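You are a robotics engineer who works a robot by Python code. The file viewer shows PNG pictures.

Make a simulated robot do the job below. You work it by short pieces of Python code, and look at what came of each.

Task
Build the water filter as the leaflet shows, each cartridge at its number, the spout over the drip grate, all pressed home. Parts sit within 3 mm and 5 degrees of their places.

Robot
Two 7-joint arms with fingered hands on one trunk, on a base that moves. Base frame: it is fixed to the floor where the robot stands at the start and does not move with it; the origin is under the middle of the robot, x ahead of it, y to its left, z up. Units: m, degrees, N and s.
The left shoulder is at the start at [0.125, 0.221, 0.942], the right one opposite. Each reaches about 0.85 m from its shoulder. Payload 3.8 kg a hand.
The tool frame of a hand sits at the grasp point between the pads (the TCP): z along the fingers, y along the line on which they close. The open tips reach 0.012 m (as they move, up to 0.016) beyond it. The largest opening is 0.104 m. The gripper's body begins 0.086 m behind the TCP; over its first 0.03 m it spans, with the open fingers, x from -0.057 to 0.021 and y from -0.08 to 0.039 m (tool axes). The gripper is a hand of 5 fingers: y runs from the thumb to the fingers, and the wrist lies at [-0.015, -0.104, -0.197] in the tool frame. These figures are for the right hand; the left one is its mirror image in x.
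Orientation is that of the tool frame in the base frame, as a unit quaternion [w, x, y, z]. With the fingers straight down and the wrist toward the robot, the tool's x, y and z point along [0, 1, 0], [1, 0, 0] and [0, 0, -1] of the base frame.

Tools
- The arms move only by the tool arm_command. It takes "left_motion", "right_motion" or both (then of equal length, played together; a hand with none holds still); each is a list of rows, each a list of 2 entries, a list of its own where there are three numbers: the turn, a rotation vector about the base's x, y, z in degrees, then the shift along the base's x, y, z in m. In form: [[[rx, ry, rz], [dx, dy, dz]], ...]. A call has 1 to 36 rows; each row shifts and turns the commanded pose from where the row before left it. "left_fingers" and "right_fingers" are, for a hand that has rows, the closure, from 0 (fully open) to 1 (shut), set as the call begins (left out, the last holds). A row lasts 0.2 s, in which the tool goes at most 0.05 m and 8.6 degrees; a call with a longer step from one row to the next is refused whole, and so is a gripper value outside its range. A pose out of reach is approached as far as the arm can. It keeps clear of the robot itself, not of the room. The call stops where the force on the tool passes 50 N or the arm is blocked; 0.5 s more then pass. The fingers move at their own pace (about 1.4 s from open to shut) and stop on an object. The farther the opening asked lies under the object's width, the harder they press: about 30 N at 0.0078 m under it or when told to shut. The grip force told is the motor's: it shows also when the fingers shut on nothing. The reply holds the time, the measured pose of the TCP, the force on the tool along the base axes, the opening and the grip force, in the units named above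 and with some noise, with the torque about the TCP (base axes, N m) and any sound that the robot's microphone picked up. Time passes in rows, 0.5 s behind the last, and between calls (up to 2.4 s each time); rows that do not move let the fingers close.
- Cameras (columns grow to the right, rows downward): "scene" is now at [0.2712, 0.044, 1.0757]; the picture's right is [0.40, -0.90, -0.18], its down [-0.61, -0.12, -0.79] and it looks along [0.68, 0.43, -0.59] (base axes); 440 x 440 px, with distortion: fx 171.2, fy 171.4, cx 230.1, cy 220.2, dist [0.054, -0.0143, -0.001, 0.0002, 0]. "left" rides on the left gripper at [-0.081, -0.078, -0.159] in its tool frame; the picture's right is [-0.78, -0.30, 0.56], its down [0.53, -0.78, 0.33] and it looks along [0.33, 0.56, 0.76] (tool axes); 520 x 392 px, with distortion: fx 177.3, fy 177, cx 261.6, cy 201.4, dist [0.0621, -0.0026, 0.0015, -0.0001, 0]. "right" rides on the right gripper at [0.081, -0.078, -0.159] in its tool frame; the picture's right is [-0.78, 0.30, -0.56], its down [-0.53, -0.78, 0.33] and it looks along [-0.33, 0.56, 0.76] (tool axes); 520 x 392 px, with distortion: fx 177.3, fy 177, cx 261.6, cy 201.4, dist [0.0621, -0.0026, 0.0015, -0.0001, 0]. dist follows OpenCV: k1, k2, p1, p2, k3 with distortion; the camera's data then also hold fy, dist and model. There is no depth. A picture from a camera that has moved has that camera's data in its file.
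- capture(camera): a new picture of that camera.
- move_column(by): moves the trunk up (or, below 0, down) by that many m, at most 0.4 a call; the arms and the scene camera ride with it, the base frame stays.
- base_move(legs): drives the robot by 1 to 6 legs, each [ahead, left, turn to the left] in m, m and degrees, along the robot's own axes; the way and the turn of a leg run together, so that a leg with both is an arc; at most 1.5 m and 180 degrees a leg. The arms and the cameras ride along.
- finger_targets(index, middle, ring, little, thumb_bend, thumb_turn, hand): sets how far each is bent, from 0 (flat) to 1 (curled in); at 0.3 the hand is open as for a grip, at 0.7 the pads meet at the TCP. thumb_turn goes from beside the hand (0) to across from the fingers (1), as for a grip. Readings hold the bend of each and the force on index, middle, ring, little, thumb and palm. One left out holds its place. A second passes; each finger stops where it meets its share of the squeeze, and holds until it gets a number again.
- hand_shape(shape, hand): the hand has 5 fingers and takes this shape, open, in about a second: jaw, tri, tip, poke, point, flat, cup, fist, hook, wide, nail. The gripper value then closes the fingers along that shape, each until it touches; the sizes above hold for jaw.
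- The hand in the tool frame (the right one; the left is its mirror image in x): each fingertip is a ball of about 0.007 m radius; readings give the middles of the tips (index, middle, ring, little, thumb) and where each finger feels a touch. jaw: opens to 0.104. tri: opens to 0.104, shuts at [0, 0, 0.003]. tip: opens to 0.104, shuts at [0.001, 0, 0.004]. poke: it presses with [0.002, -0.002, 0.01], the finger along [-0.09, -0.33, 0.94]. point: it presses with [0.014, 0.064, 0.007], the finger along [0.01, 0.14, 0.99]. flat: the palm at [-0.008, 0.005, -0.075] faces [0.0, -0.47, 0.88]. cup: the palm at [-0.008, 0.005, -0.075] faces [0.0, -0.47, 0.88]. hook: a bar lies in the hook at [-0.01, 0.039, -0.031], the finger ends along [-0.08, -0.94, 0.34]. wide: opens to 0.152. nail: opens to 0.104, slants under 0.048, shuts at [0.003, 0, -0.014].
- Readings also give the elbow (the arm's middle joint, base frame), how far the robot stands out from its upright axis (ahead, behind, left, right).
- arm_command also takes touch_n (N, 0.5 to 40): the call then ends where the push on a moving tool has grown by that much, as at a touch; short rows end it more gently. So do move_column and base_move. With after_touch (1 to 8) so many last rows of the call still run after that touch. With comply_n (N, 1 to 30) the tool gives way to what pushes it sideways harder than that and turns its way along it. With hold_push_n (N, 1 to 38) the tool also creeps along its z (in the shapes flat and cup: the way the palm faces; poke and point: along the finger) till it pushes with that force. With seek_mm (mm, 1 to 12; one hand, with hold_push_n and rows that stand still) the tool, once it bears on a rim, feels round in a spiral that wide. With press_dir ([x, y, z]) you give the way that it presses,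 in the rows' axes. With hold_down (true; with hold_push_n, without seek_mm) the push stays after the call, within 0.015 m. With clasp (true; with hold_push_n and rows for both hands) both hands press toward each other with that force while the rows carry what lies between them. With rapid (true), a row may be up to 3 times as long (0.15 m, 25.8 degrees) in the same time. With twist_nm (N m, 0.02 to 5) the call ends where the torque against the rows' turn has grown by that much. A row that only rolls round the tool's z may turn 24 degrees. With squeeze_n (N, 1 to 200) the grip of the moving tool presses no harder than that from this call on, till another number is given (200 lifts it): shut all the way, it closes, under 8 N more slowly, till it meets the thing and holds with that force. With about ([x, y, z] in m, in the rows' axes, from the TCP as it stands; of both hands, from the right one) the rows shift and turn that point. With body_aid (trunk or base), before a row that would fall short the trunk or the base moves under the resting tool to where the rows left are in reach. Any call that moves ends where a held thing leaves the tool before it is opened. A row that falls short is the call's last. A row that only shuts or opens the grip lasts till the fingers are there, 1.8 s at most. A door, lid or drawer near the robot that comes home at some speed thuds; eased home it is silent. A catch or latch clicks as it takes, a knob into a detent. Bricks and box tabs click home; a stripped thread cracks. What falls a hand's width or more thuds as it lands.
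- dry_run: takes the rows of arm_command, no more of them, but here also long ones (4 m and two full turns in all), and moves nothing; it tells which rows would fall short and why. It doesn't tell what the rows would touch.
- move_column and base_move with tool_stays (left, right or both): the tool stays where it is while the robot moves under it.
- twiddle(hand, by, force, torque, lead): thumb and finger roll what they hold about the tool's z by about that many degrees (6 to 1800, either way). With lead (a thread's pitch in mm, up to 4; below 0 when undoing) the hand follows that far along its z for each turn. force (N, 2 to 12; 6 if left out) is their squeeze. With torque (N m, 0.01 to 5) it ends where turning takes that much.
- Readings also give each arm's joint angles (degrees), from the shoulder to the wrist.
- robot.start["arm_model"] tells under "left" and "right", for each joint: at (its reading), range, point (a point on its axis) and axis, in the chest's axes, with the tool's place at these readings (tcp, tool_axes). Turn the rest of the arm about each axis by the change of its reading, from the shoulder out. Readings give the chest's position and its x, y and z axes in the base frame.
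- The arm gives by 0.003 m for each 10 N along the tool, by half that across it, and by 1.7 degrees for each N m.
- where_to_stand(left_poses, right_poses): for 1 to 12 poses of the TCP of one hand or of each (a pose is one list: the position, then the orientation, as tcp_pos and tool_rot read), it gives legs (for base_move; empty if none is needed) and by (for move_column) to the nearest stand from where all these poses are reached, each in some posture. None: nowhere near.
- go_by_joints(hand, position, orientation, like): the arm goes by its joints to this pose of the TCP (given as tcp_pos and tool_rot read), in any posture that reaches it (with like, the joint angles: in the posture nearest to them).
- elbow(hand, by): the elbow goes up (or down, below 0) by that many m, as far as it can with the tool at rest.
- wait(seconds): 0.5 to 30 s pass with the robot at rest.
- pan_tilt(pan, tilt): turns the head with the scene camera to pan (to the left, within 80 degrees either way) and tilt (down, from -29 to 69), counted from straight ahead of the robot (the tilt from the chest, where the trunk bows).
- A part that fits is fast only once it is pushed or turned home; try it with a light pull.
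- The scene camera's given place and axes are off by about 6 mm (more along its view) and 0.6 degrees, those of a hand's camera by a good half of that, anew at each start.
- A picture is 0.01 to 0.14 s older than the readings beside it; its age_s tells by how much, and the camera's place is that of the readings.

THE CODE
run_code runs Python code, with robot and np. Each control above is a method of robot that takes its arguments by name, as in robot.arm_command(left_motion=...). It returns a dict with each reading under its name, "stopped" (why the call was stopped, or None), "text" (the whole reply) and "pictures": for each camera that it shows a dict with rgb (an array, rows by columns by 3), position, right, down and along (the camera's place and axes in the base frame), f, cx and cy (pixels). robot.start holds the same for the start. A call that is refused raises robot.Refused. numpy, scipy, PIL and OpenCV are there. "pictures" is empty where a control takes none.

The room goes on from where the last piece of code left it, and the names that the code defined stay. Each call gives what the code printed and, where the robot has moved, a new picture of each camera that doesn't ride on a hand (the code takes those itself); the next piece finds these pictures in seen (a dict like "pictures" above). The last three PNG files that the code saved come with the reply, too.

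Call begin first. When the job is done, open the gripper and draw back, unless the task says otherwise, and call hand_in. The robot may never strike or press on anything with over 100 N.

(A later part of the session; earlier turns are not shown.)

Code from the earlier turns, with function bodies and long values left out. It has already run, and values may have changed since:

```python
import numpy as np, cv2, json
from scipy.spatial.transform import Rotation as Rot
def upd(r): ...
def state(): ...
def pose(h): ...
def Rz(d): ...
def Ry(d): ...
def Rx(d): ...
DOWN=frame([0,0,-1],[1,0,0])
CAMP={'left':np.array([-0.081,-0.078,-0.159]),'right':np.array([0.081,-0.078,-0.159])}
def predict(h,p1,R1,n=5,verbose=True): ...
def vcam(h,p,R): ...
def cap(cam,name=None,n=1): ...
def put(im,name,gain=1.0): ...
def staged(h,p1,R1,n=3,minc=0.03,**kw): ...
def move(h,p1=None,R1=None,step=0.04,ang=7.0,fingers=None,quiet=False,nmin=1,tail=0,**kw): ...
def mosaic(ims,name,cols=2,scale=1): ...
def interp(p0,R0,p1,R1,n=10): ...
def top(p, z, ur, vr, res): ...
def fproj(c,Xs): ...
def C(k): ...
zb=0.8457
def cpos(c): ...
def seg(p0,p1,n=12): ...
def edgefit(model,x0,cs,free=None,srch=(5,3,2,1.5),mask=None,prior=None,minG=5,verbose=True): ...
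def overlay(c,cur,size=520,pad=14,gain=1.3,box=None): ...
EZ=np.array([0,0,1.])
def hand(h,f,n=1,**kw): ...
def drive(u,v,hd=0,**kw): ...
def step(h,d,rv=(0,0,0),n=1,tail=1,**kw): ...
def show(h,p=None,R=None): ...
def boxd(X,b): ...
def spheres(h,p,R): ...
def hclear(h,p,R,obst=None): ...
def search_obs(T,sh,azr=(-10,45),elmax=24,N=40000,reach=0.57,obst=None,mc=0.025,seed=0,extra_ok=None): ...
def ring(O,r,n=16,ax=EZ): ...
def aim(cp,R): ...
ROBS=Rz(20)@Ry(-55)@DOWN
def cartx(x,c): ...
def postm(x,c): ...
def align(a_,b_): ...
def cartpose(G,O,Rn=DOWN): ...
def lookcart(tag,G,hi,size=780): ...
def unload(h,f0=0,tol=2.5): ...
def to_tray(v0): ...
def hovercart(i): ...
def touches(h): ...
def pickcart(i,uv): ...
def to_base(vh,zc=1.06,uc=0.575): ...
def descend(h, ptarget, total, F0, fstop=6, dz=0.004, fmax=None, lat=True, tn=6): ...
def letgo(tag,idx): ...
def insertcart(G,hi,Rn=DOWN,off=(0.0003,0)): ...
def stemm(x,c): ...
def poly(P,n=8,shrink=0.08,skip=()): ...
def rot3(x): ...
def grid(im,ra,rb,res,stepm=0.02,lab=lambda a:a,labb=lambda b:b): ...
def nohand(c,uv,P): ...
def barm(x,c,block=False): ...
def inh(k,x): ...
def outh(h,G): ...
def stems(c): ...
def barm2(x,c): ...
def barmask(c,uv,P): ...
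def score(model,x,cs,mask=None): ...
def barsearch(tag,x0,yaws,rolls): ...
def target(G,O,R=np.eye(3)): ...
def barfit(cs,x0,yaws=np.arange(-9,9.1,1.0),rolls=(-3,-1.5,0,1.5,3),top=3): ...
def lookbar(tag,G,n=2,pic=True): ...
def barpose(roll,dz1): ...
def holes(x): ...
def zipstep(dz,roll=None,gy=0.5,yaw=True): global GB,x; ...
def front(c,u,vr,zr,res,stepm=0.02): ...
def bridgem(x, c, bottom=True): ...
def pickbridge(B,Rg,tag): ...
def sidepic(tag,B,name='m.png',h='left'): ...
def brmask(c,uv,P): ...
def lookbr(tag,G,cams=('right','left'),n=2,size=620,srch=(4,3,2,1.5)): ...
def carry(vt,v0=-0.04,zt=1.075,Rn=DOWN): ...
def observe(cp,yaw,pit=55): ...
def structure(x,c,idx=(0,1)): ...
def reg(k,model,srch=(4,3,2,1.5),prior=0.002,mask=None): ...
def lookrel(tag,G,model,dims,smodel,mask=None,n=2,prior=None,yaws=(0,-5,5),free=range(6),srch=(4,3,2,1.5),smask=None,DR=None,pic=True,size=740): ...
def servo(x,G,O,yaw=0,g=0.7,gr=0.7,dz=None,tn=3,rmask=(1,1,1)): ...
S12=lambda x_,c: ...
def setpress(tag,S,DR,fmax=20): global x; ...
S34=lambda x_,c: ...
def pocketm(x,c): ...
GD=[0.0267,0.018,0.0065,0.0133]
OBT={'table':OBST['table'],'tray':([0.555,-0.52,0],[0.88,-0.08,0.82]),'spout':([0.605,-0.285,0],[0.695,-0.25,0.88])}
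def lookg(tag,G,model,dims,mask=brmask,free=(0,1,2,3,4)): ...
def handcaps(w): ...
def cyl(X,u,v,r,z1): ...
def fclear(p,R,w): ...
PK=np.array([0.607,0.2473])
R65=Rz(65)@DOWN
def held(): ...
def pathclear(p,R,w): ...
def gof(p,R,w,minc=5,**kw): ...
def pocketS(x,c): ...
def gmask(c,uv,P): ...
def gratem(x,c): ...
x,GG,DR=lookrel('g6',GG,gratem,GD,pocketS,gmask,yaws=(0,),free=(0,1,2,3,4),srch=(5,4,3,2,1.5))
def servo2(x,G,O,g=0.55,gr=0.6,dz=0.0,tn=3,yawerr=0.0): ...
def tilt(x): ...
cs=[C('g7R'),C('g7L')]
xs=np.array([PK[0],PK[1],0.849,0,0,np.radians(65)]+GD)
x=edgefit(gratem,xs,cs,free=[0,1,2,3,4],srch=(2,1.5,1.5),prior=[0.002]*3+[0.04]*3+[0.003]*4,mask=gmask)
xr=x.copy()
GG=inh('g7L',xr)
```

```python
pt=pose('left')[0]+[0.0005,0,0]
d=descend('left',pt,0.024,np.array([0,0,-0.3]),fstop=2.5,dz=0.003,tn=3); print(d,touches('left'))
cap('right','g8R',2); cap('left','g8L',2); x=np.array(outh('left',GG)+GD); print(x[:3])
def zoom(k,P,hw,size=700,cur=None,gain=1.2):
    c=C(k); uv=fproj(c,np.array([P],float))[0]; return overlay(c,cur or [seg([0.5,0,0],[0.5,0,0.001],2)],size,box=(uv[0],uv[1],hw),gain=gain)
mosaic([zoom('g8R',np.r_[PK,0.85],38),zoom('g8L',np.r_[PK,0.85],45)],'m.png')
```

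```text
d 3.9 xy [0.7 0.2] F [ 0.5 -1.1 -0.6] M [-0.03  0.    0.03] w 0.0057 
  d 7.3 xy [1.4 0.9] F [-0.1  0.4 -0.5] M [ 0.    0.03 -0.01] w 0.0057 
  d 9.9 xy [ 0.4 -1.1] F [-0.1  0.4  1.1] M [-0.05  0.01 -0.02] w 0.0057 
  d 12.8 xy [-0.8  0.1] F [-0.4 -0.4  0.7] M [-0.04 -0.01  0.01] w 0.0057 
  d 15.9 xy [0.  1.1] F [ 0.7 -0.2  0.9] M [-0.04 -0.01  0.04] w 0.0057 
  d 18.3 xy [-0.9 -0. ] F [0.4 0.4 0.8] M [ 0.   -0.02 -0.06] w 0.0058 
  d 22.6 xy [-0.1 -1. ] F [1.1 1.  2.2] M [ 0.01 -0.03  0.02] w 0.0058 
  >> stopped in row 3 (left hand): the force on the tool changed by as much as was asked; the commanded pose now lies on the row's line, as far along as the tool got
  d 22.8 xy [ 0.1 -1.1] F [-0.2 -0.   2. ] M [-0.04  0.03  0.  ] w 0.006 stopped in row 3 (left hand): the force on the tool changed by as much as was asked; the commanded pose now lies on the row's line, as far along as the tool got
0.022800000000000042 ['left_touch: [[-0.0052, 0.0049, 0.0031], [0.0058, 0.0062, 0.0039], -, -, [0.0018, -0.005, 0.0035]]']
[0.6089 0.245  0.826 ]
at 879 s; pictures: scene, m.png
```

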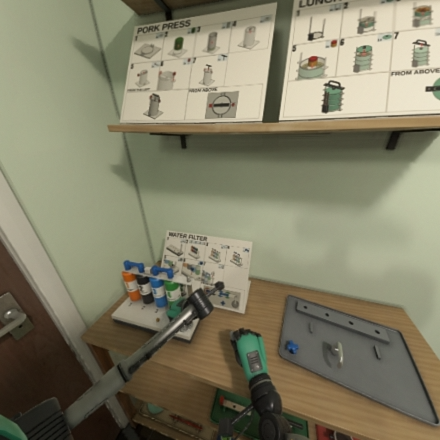

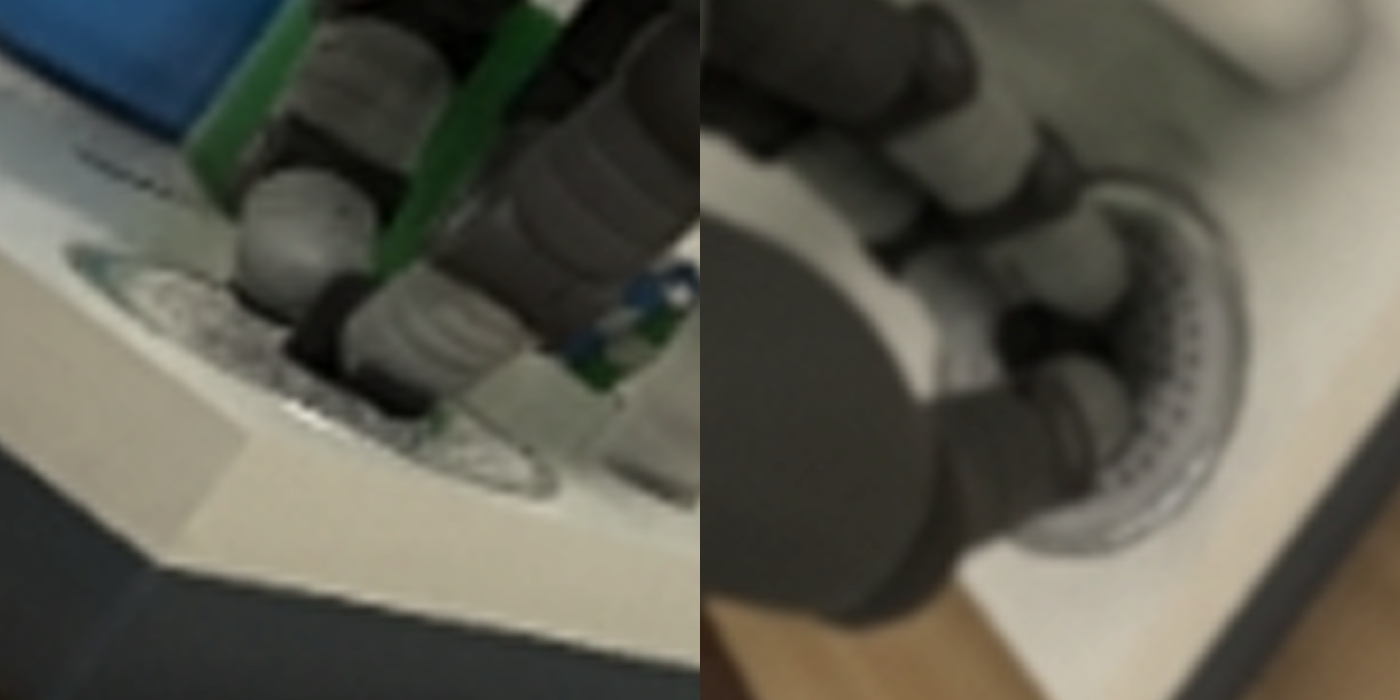

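```python
descend('left',pose('left')[0].copy(),0.007,np.array([0,0,-0.3]),fstop=11,dz=0.0025,lat=False,tn=10)
unload('left'); hand('left',0.77); p,Rr=pose('left')
gof([p[0]-0.001,p[1]-0.001,0.882],R65,0.024,tries=1,step=0.008,touch_n=3)
gof([0.565,0.185,0.89],R65,0.024,tries=1,step=0.015,touch_n=3)
staged('left',[0.57,0.19,0.93],Rz(30)@DOWN,2)
state(); cap('right','g9R',3); cap('left','g9L',3)
mosaic([zoom('g9R',np.r_[PK,0.85],45),zoom('g9L',np.r_[PK,0.85],70)],'m.png')
```

```text
d 0.4 xy [-0.   1.6] F [-0.6 -1.6  4.6] M [ 0.04 -0.01  0.02] w 0.0061 
  d 0.8 xy [0.4 1.4] F [-1.2 -0.2  8.3] M [-0.04  0.04 -0.01] w 0.0062 
  d 1.0 xy [0.4 1.1] F [-1.8  0.1  9.9] M [-0.    0.01 -0.03] w 0.0062 
  d 1.1 xy [0.5 1.2] F [-2.5 -0.  19.1] M [-0.1   0.09  0.  ] w 0.0059 
left at [0.6085 0.2435 0.8587]   F [-0.4 -0.1  0.7] M [ 0.03  0.02 -0.01] w 0.0055 g 4.3 q [16, 26, -29, 94, -10, -96, 88] clr 0.123 
left closure 0.77 w 0.0242 g 0.1 ff [0.1, 0.0, 0.0, 0.0, 0.0, 0.0] F [ 0.6 -0.2  0.1] stop None
   tips [[-9.0, 19.1, 3.8], [8.0, 19.2, 4.2], [25.5, -6.1, -56.3], [36.0, -9.4, -63.1], [0.2, -20.9, 2.7]] bend [0.61, 0.6, 0.95, 0.97, 0.6, 1.0]
left at [0.6092 0.2436 0.8822] err [1.8 1.2 0.2] rot [0.2 0.1 0.1] F [ 0.6  0.5 -0.1] M [0.   0.   0.01] w 0.0226 g 0.1 q [16, 27, -26, 98, -6, -98, 86] clr 0.147 
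left at [0.5636 0.1847 0.889 ] err [-1.4 -0.3 -1. ] rot [-0.2 -0.1  0.2] F [ 0.  -0.2 -0.2] M [-0.    0.01 -0.01] w 0.0226 g 0.0 q [12, 25, -31, 107, -11, -106, 91] clr 0.154 
left at [0.5697 0.1907 0.9307] err [-0.3  0.7  0.7] 0.3 F [ 1.  -0.  -0.7] w 0.0226 g 0.0 q [9, 41, -29, 121, 5, -89, 67] 
{'wall': 0.213, 'handle': 0.156, 'back': 0.343, 'wshelf': 0.291, 'table': 0.197}
at 894 s; pictures: scene, m.png
```

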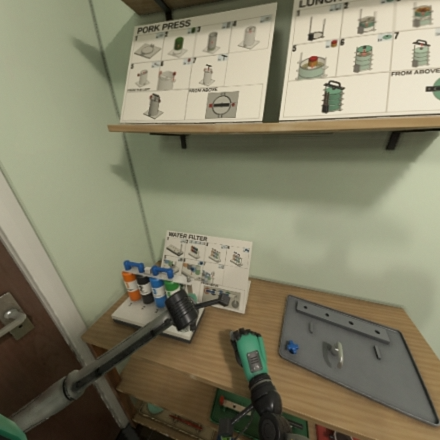

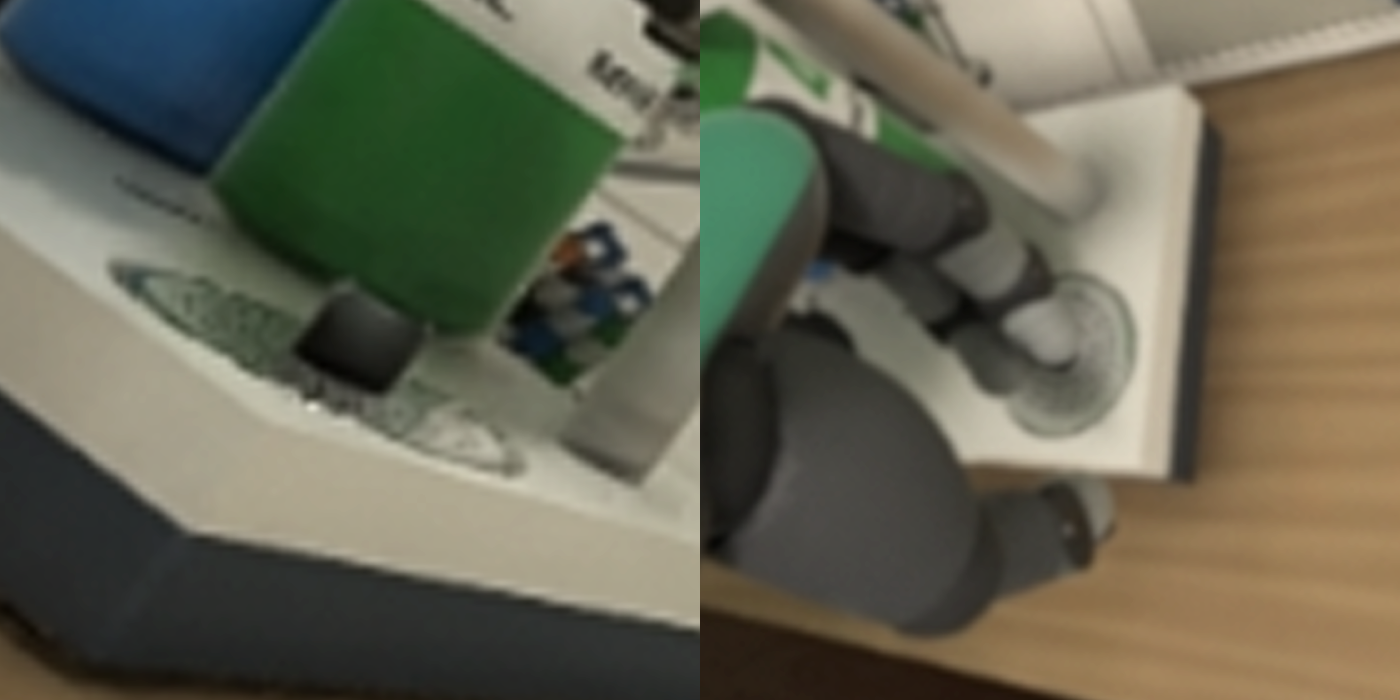

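```python
def boxsil(c,O,R,hx,hy,z0,z1,n=4,bottom=True):
    V=np.array([[sx*hx,sy*hy,z] for z in (z0,z1) for sx,sy in ((1,1),(-1,1),(-1,-1),(1,-1))])@R.T+O; cp=cpos(c); cur=[]
    N=np.array([[0,1,0],[-1,0,0],[0,-1,0],[1,0,0]])@R.T
    vis=[(cp-V[i])@N[i]>0 for i in range(4)]; vt=(cp-V[4])@R[:,2]>0
    sg=lambda a_,b_: seg(a_+(b_-a_)*0.2,a_+(b_-a_)*0.8,n)
    for i in range(4):
        j=(i+1)%4
        if vis[i]!=vis[i-1]: cur.append(sg(V[i],V[i+4]))
        if vis[i]!=vt: cur.append(sg(V[i+4],V[j+4]))
        if vis[i] and bottom: cur.append(sg(V[i],V[j]))
    return cur
BS0=np.array([0.5955,0.3514,0.004,0.012,0.0])
def brassm(x,c):
    ref=boxsil(c,np.array([BS0[0],BS0[1],zb]),np.eye(3),BS0[2],BS0[2],0,BS0[3]); out=boxsil(c,np.array([x[0],x[1],zb]),rot3([0,0,x[4]]),x[2],x[2],0,x[3])
    return out if len(out)==len(ref) else ref
kk=('bL4','bR0','bR2','bR3','k3R','bL1')
xs_=edgefit(brassm,BS0,[C(k) for k in kk],free=[0,1,2,3],srch=(3,2,1.5),prior=[0.003]*4+[0.05]); print(xs_)
KP=[0.642,-0.135,0.82]
mosaic([overlay(C(k),brassm(xs_,C(k)),370,pad=8) for k in ('bR0','bR2','k3R','bL1')]+[zoom(k,KP,hw,370) for k,hw in (('tR1',36),('tR0',22),('g1',25),('g2',30),('g3R',45),('sp3',22),('sp1',22),('g4R',45))],'m.png',4)
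```

```text
fit n 130 med px 0.14 inl 0.86 sd mm [0.08 0.06 0.05 0.14]
[0.5941 0.3521 0.0037 0.0115 0.    ]
at 894 s; pictures: m.png
```

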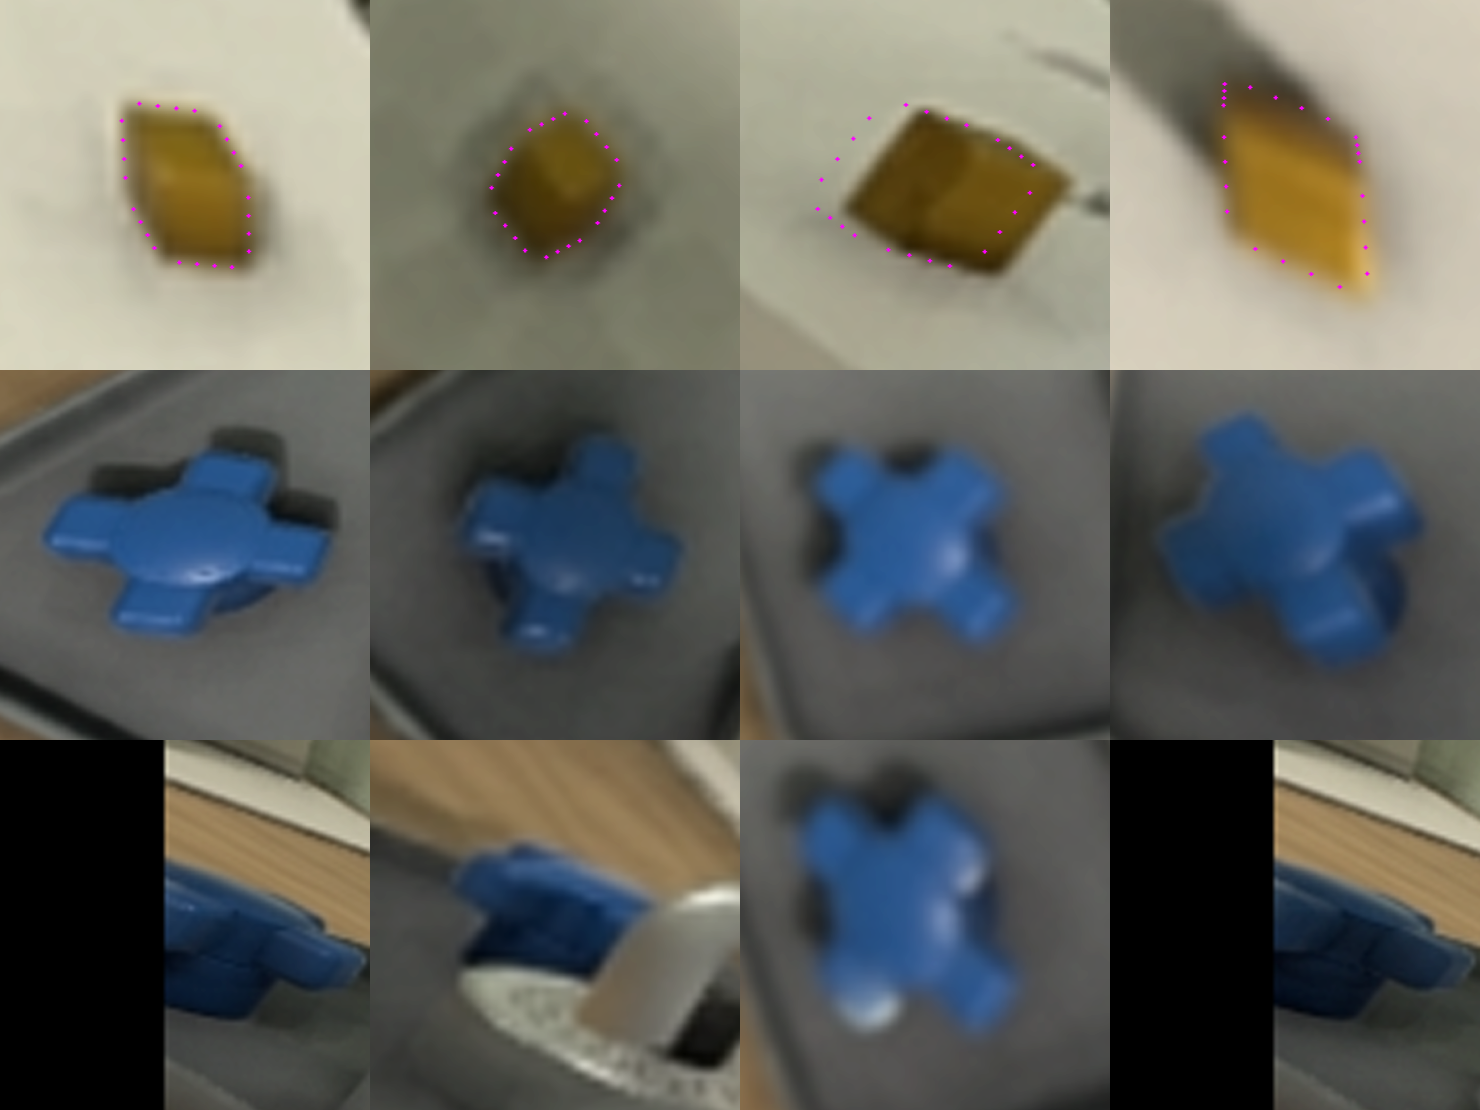

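```python
BS=np.array([0.5941,0.3521])
_handcaps=handcaps
def tipcaps(w):
    s=np.clip((w-0.008)/0.024,-0.2,3); L_=lambda a_,b_: a_+(b_-a_)*s; cp=[]
    P=[[-0.001,L_(0.011,0.023),0.004],[-0.003,L_(0.026,0.040),-0.010],[-0.007,L_(0.035,0.048),-0.036],[-0.013,0.036,-0.085]]
    cp+=[(P[0],P[1],0.009),(P[1],P[2],0.0105),(P[2],P[3],0.0115)]
    for x0_,z0_ in ((0.009,-0.034),(0.026,-0.04),(0.044,-0.05)):
        cp+=[([x0_,0.022,z0_],[x0_+0.002,0.034,-0.087],0.0125),([x0_,0.022,z0_],[x0_-0.003,-0.006,z0_-0.008],0.011)]
    P=[[0,L_(-0.013,-0.023),0.003],[-0.002,L_(-0.022,-0.033),-0.017],[-0.004,L_(-0.034,-0.039),-0.052],[-0.006,-0.025,-0.095]]
    cp+=[(P[0],P[1],0.010),(P[1],P[2],0.012),(P[2],P[3],0.018)]
    for x0_ in (-0.008,0.015,0.04): cp.append(([x0_,0.03,-0.09],[0.015+(x0_-0.015)*0.5,-0.05,-0.13],0.02))
    cp+=[([0.015,-0.06,-0.14],[0.015,-0.104,-0.197],0.048),([-0.081,-0.078,-0.159],[-0.09,-0.09,-0.175],0.03),([-0.081,-0.085,-0.17],[-0.02,-0.08,-0.165],0.012)]
    P=np.vstack([np.linspace(a_,b_,6) for a_,b_,_ in cp]); return P,np.repeat([c_[2] for c_ in cp],6)
handcaps=tipcaps
for tl in (0,10,15,20,25):
    Rk=Rz(45)@Rx(-tl)@DOWN; P,rad=handcaps(0.022)
    print(tl,(Rk@np.array([0.015,-0.104,-0.197])).round(3),fclear(np.r_[BS,0.866],Rk,0.022),fclear(np.r_[BS,0.885],Rk,0.032),'low',round(((P@Rk.T)[18:54,2]-rad[18:54]).min()*1000,1))
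upd(robot.hand_shape(shape='tip',hand='left'))
pr,Rq=pose('right'); move('right',pr+[-0.01,-0.05,0.06],Rq,quiet=True); move('right',[0.59,-0.20,0.97],ROBS,quiet=True)
staged('left',[0.58,0.17,0.95],Rz(20)@DOWN,1)
drive(0.145,-0.33); state()
Rr=Rz(10)@Ry(-55)@DOWN; pr=aim([0.45,-0.19,0.875],Rr); OBT['knob']=([0.62,-0.16,0],[0.665,-0.11,0.83]); print(pr,hclear('right',pr,Rr,OBT))
staged('left',[0.66,-0.08,0.92],DOWN,1,tail=1,fingers=0.6); cap('left','kn1',3)
mosaic([zoom('kn1',KP,25,500),top(C('kn1'),0.824,(0.61,0.675),(-0.168,-0.103),0.00013),top(C('tR1'),0.824,(0.61,0.675),(-0.168,-0.103),0.00013)],'m.png',3)
```

```text
0 [-0.084 -0.063  0.197] {'post': 30.7, 'cart': -0.4, 'bar': 28.1, 'bridge': 35.6} {'post': 34.5, 'cart': -4.5, 'bar': 15.8, 'bridge': 22.2} low 21.5
10 [-0.108 -0.039  0.191] {'post': 53.0, 'cart': 3.8, 'bar': 36.7, 'bridge': 43.0} {'post': 58.4, 'cart': 0.2, 'bar': 25.3, 'bridge': 31.6} low 19.4
15 [-0.12  -0.027  0.186] {'post': 66.0, 'cart': 6.1, 'bar': 41.4, 'bridge': 47.8} {'post': 71.4, 'cart': 2.7, 'bar': 30.7, 'bridge': 37.0} low 18.0
20 [-0.131 -0.016  0.18 ] {'post': 79.6, 'cart': 8.5, 'bar': 46.6, 'bridge': 53.0} {'post': 84.8, 'cart': 5.3, 'bar': 36.4, 'bridge': 42.6} low 16.2
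25 [-0.142 -0.005  0.172] {'post': 93.6, 'cart': 11.0, 'bar': 52.2, 'bridge': 58.6} {'post': 98.4, 'cart': 7.9, 'bar': 42.2, 'bridge': 48.4} low 12.8
left at [0.5789 0.1686 0.9479] err [-1.1 -1.4 -2.1] 0.4 F [-1.1  0.6 -0.2] w 0.0976 g 0.0 q [12, 41, -29, 122, 11, -86, 59] 
{'wall': 0.21, 'handle': 0.153, 'back': 0.335, 'wshelf': 0.271, 'table': 0.216}
robot (array([ 0.1452, -0.3329]), -0.1999999999999993) stop None out [0.503, 0.377, 0.483, 0.539]
[ 0.6364 -0.2394  0.8477] -0.032393977290837365
left at [ 0.6593 -0.0801  0.9209] err [-0.7 -0.1  0.9] 0.4 F [-0.3  0.1 -0.1] w 0.0426 g 0.0 q [20, 43, -30, 102, 27, -64, 34] 
{'wall': 0.479, 'handle': 0.422, 'back': 0.256, 'wshelf': 0.258, 'table': 0.186}
at 904 s; pictures: scene, m.png
```

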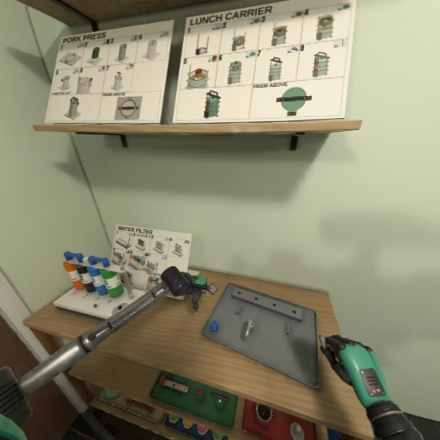

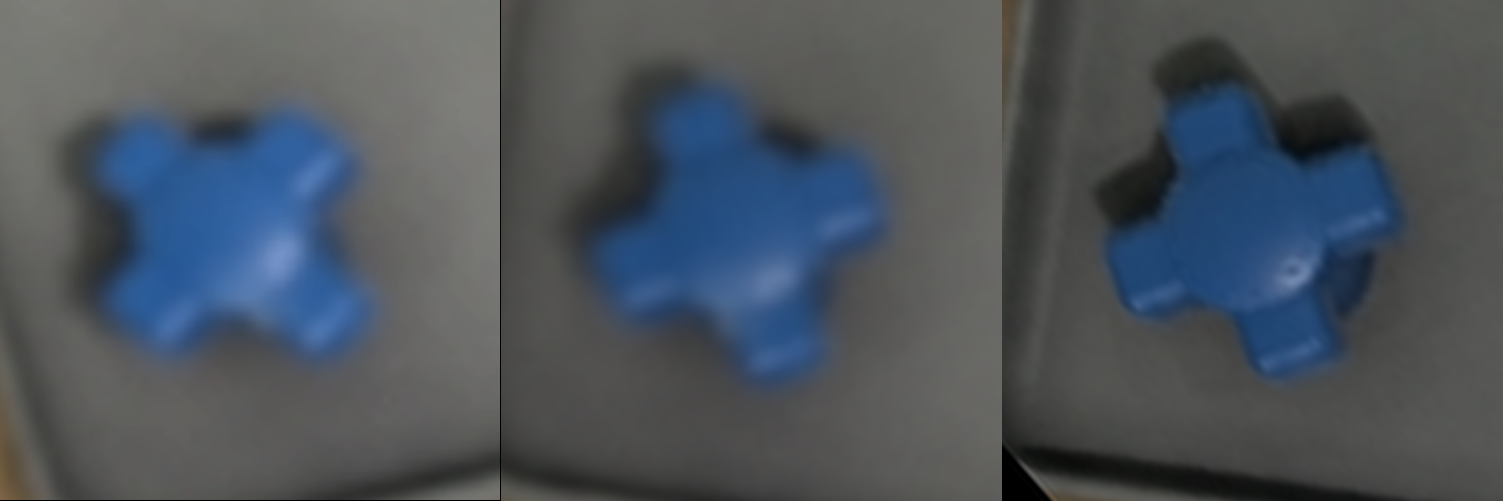

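```python
import inspect
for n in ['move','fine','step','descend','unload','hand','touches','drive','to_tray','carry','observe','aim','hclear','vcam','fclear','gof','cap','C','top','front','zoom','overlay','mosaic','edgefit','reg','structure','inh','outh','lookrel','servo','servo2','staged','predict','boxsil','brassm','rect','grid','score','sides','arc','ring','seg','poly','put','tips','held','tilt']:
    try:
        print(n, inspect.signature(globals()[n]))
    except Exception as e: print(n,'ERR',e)
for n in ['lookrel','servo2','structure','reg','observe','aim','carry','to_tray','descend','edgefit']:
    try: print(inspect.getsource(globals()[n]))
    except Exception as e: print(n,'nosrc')
show('left'); show('right')
```

```text
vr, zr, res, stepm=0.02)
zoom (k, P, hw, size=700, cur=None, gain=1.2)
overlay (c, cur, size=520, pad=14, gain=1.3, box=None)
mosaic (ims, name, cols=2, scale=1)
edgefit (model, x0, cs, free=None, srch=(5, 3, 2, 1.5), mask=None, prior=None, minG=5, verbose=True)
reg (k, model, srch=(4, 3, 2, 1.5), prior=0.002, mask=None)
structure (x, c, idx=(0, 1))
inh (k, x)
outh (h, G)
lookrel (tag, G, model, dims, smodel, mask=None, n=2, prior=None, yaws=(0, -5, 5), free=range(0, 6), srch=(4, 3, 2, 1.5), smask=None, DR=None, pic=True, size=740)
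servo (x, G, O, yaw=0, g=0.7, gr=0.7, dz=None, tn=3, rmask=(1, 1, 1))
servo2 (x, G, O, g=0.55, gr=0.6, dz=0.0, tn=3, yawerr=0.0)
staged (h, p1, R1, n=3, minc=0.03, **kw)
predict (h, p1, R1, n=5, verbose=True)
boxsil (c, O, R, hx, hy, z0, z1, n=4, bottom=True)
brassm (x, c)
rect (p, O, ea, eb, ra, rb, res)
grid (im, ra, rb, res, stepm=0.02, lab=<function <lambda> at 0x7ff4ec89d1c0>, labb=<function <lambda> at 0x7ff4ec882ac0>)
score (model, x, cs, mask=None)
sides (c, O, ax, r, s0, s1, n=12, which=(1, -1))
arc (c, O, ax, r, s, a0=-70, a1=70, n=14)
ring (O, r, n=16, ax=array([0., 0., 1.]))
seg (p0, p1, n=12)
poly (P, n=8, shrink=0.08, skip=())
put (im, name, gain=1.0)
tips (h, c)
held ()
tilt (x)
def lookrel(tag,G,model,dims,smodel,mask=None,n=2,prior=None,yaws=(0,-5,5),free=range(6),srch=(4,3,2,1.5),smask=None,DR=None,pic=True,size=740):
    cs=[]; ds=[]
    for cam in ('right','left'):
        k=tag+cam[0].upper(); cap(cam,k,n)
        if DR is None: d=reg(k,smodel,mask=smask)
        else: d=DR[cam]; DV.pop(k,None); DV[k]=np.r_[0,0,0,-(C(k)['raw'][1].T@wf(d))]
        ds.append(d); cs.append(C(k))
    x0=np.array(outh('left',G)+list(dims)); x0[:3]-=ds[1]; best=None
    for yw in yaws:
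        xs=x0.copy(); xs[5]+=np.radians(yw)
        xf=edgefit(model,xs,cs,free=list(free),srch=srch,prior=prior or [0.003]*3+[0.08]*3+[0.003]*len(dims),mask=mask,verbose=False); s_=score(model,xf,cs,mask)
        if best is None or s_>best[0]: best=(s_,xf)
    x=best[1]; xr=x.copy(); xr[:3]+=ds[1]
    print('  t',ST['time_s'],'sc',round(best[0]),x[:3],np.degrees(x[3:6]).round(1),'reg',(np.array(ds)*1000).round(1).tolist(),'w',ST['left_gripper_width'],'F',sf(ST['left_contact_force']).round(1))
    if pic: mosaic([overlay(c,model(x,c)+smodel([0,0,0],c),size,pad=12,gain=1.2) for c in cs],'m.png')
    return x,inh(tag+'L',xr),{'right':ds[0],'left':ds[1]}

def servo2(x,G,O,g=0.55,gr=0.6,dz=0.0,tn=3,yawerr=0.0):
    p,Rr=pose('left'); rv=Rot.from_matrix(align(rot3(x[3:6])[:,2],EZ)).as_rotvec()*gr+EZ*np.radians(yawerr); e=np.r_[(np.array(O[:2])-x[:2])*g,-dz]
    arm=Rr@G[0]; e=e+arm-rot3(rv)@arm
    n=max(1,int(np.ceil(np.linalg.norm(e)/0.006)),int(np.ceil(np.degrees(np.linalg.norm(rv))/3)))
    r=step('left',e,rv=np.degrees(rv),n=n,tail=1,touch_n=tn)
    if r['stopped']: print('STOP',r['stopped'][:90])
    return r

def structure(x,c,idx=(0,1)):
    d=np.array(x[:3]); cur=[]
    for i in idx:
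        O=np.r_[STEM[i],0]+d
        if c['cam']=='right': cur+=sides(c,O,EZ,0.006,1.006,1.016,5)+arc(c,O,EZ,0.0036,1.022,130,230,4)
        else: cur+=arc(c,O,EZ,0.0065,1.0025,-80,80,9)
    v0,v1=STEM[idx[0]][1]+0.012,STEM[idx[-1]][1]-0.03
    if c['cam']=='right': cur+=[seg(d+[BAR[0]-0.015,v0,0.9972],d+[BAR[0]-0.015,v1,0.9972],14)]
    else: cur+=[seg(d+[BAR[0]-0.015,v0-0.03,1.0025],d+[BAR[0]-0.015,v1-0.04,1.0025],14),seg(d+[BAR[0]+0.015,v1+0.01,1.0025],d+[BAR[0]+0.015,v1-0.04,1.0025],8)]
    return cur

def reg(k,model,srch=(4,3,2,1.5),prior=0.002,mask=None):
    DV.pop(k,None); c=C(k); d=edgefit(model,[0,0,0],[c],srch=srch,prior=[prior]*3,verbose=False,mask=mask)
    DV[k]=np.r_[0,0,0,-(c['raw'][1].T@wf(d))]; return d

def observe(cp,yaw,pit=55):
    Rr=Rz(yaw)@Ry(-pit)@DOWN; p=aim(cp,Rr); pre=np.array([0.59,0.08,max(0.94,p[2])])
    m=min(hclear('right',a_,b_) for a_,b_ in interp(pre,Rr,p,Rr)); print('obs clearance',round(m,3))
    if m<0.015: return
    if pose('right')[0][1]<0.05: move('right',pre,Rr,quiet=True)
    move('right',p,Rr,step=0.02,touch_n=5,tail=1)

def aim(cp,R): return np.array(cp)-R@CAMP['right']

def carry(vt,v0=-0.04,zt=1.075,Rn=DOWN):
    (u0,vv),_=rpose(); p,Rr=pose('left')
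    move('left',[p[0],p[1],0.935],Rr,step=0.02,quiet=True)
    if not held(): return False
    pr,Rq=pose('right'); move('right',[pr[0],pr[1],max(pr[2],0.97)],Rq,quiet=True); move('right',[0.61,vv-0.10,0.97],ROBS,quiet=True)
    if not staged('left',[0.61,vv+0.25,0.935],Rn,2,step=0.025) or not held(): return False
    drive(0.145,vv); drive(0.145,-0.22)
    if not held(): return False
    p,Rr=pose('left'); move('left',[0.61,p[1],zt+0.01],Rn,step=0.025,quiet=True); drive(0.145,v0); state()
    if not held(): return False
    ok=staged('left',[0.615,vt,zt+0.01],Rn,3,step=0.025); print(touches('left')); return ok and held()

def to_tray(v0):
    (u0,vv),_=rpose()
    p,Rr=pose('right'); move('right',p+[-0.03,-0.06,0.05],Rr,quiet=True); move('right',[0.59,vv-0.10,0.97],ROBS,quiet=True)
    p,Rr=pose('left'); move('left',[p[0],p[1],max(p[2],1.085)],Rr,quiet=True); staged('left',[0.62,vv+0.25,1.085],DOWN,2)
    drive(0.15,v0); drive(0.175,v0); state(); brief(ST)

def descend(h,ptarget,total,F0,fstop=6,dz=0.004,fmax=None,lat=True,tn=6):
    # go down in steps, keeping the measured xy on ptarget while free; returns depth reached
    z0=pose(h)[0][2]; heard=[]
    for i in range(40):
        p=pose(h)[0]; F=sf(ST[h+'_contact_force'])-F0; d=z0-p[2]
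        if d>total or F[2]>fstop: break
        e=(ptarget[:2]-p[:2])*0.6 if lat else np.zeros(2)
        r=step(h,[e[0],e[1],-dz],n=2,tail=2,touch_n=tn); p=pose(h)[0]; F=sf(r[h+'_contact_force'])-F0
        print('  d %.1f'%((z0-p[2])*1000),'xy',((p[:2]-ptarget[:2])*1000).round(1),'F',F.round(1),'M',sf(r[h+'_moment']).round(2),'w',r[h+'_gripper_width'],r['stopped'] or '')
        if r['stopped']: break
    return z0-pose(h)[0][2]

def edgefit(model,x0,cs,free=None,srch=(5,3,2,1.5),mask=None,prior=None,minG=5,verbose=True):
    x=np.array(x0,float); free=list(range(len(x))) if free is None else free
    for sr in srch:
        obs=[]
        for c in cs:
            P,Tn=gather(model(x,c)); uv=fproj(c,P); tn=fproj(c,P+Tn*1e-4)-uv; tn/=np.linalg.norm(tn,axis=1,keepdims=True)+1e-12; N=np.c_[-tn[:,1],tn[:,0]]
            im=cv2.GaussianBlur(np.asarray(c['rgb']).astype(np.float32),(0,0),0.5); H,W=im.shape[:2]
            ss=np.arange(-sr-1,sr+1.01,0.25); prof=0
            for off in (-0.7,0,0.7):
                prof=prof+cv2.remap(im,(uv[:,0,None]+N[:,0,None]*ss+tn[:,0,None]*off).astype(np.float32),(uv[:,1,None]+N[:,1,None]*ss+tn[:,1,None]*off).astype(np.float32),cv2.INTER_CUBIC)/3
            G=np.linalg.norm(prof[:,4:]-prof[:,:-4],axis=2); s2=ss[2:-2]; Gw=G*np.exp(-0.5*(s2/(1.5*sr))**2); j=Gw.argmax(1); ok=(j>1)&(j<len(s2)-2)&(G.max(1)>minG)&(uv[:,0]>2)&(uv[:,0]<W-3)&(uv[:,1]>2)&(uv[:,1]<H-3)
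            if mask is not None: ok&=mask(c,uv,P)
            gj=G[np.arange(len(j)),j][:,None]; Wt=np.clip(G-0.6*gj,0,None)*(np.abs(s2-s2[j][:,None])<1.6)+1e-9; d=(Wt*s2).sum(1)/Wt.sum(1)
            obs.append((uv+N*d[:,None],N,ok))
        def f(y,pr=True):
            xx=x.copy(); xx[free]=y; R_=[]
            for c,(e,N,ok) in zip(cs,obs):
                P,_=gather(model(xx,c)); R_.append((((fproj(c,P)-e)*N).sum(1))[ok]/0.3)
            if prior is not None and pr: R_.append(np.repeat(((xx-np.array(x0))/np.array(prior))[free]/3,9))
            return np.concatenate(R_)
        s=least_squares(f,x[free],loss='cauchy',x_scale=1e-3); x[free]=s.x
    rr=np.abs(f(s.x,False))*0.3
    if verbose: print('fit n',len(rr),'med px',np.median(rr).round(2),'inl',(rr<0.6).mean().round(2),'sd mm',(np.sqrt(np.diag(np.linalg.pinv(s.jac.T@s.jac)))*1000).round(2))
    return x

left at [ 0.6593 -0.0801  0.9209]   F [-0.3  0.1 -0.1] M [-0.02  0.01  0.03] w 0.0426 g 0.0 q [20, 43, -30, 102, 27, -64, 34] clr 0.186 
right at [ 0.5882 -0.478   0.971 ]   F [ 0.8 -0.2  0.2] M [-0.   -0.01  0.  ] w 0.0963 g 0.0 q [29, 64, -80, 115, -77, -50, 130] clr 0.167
at 904 s; pictures: none, as the robot has not moved
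```

```python
k=cap('left','kn2',2)
put(np.asarray(C('kn2')['rgb']),'a.png')
im=zoom('kn2',[.643,-.1355,.82],0.035) if True else None
print(type(im))
mosaic([zoom('kn2',[.643,-.1355,.82],30),zoom('kn2',[.66,-.265,.85],50)],'m.png')
```

```text
<class 'numpy.ndarray'>
at 904 s; pictures: a.png, m.png
```

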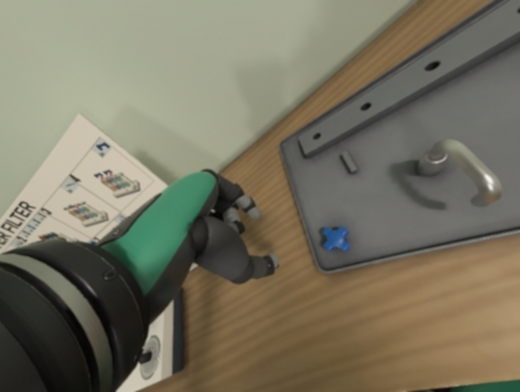

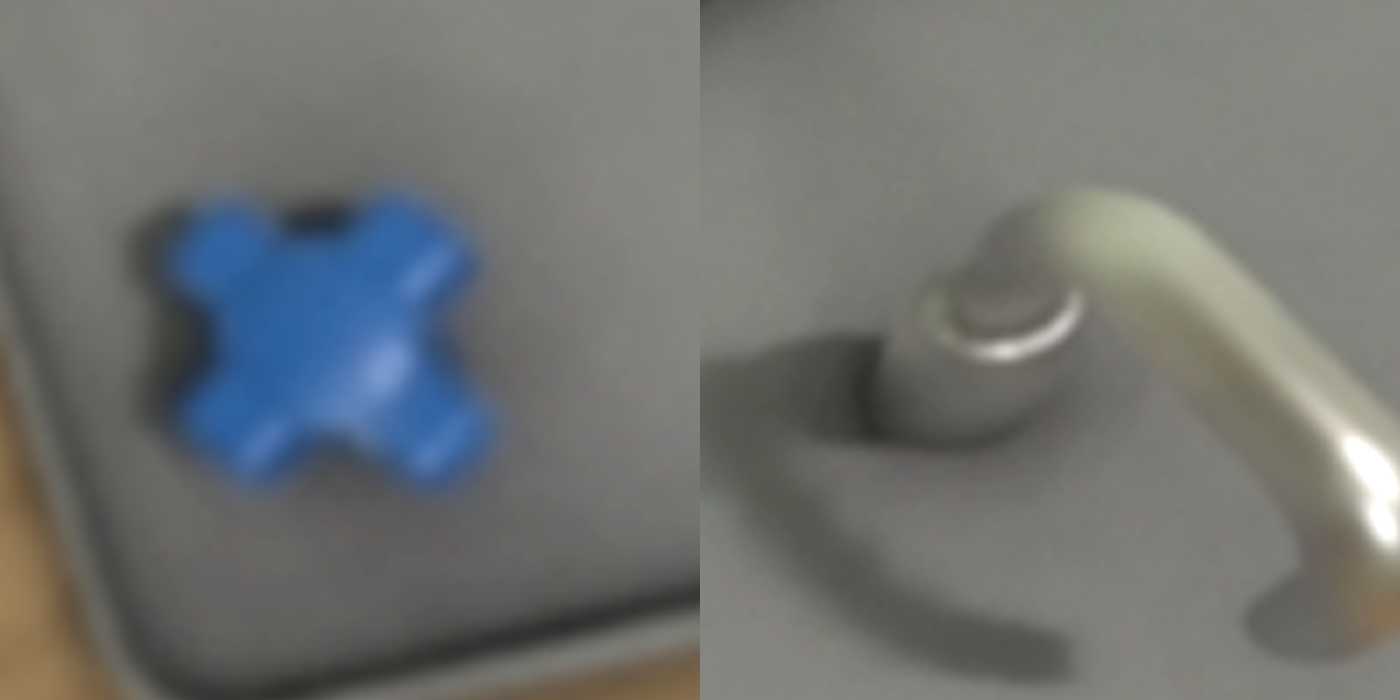

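```python
def aimL(cp,R): return np.array(cp)-R@CAMP['left']
for cp,yaw,pit in [([.52,-.15,.88],0,55),([.52,-.15,.88],-15,55),([.53,-.16,.89],10,50),([.53,-.19,.89],15,55),([.52,-.22,.90],15,55)]:
    Rr=Rz(yaw)@Ry(-pit)@DOWN; p=aimL(cp,Rr); c=vcam('left',p,Rr)
    print(cp,yaw,pit,'tcp',p,'clr',round(hclear('left',p,Rr,OBT),3),'knob px',fproj(c,np.array([[.643,-.1355,.82],[.678,-.269,.84]])).round(0).tolist())
    predict('left',p,Rr)
```

```text
[0.52, -0.15, 0.88] 0 55 tcp [ 0.695  -0.069   0.8527] clr 0.02 knob px [[349.0, 256.0], [561.0, 94.0]]
pred left [ -1.  -0.  10.  74. -26.  22.  25.] err 0.0 {'wall': 0.48, 'handle': 0.422, 'back': 0.27, 'wshelf': 0.304, 'table': 0.032}
[0.52, -0.15, 0.88] -15 55 tcp [ 0.71   -0.117   0.8527] clr 0.01 knob px [[308.0, 281.0], [430.0, 153.0]]
pred left [  4.  16. -11.  68.  -8.  25.  24.] err 0.0 {'wall': 0.48, 'handle': 0.421, 'back': 0.266, 'wshelf': 0.303, 'table': 0.03}
[0.53, -0.16, 0.89] 10 50 tcp [ 0.6853 -0.0504  0.8475] clr 0.022 knob px [[365.0, 250.0], [724.0, 28.0]]
pred left [ -1. -13.  22.  80. -45.  16.  31.] err 0.0 {'wall': 0.481, 'handle': 0.423, 'back': 0.27, 'wshelf': 0.302, 'table': 0.047}
[0.53, -0.19, 0.89] 15 55 tcp [ 0.6781 -0.0665  0.8627] clr 0.028 knob px [[346.0, 274.0], [696.0, 86.0]]
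pred left [  2.  26. -32.  80. -92. -46. 123.] err 0.0 {'wall': 0.483, 'handle': 0.425, 'back': 0.273, 'wshelf': 0.303, 'table': 0.045}
[0.52, -0.22, 0.9] 15 55 tcp [ 0.6681 -0.0965  0.8727] clr 0.029 knob px [[319.0, 285.0], [541.0, 159.0]]
pred left [  1.  25. -34.  85. -89. -49. 118.] err 0.0 {'wall': 0.485, 'handle': 0.426, 'back': 0.275, 'wshelf': 0.303, 'table': 0.057}
at 904 s; pictures: none, as the robot has not moved
```

```python
Rr=Rz(-12)@Ry(-55)@DOWN; p=aimL([.51,-.15,.895],Rr)
print(min(hclear('left',a_,b_,OBT) for a_,b_ in interp(*pose('left'),p,Rr)))
staged('left',p+[0,0,0.03],Rr,2)
move('left',p,Rr,step=0.02,touch_n=5,tail=2)
cap('left','kn3',3)
put(np.asarray(C('kn3')['rgb']),'a.png')
mosaic([zoom('kn3',[.643,-.1355,.82],35),zoom('kn3',[.65,-.265,.845],70)],'m.png')
```

```text
0.025339871256659464
left at [ 0.6975 -0.1066  0.8972] err [-0.5  0.5 -0.5] 0.1 F [ 0.4 -1.   0.1] w 0.0394 g 0.1 q [-3, 14, -4, 83, -22, 17, 35] 
{'wall': 0.599, 'handle': 0.543, 'back': 0.298, 'wshelf': 0.418, 'table': 0.075}
left at [ 0.6989 -0.1087  0.8676] err [ 0.9 -1.5 -0.1] 0.1 F [-0.1 -0.5  0.6] w 0.0394 g 0.0 q [-1, 11, -3, 76, -22, 22, 32]
at 908 s; pictures: scene, a.png, m.png
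```

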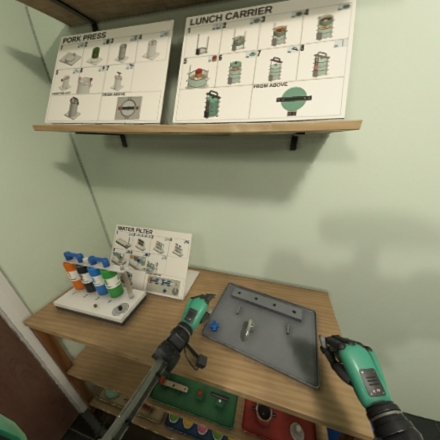

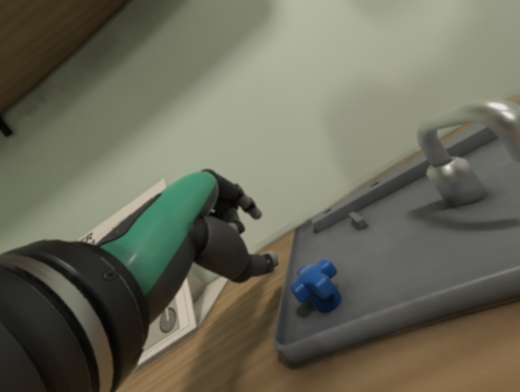

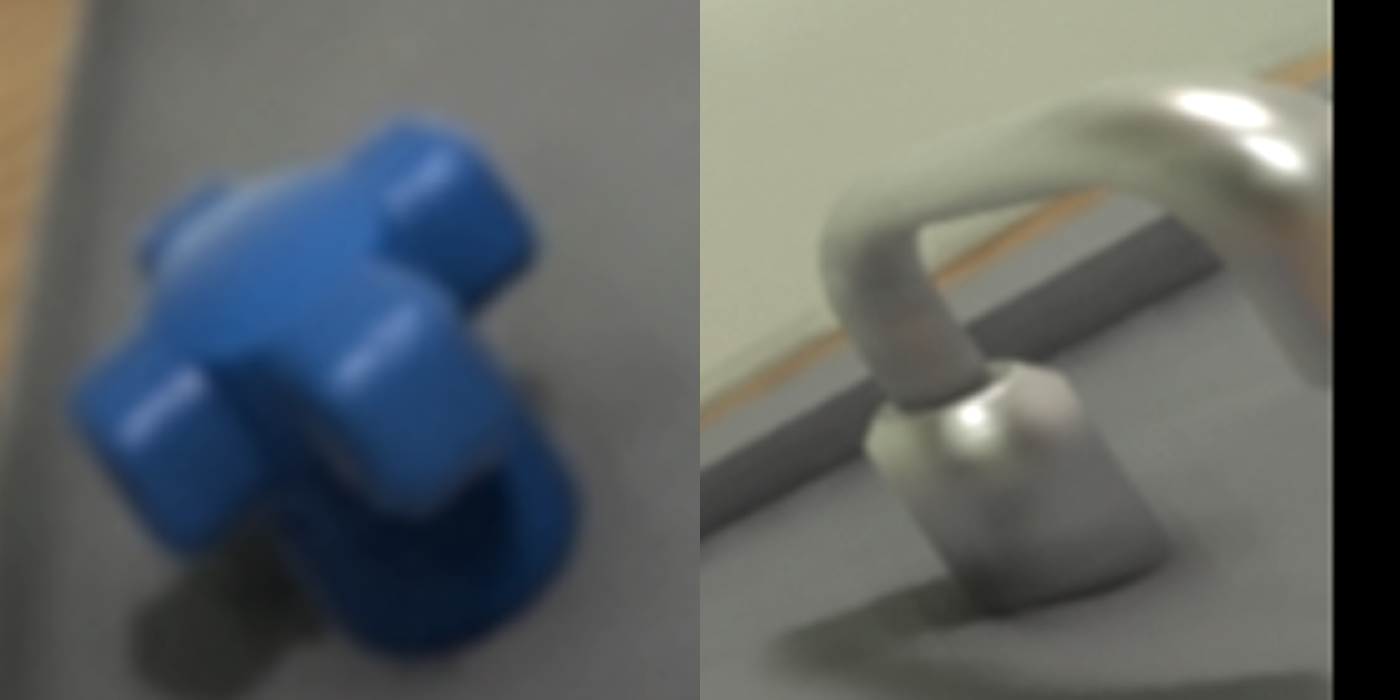

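```python
Rr=Rz(-35)@Ry(-55)@DOWN; p=aimL([.53,-.04,.90],Rr)
print(p,min(hclear('left',a_,b_,OBT) for a_,b_ in interp(*pose('left'),p,Rr)))
predict('left',p,Rr)
c=vcam('left',p,Rr); print(fproj(c,np.array([[.643,-.1355,.82],[.678,-.269,.84],[.62,-.26,.85]])).round(0).tolist())
c=C('kn3')
mosaic([front(c,.643,(-.165,-.105),(.795,.845),0.0001,0.005),top(C('kn2'),.826,(.615,.675),(-.165,-.105),0.0001)],'m.png')
```

```text
[ 0.7198 -0.074   0.8727] 0.024975380279018015
pred left [ 18.  29. -19.  51. -25.  48.  52.] err 0.0 {'wall': 0.51, 'handle': 0.467, 'back': 0.258, 'wshelf': 0.438, 'table': 0.046}
[[397.0, 248.0], [434.0, 156.0], [514.0, 118.0]]
at 908 s; pictures: m.png
```

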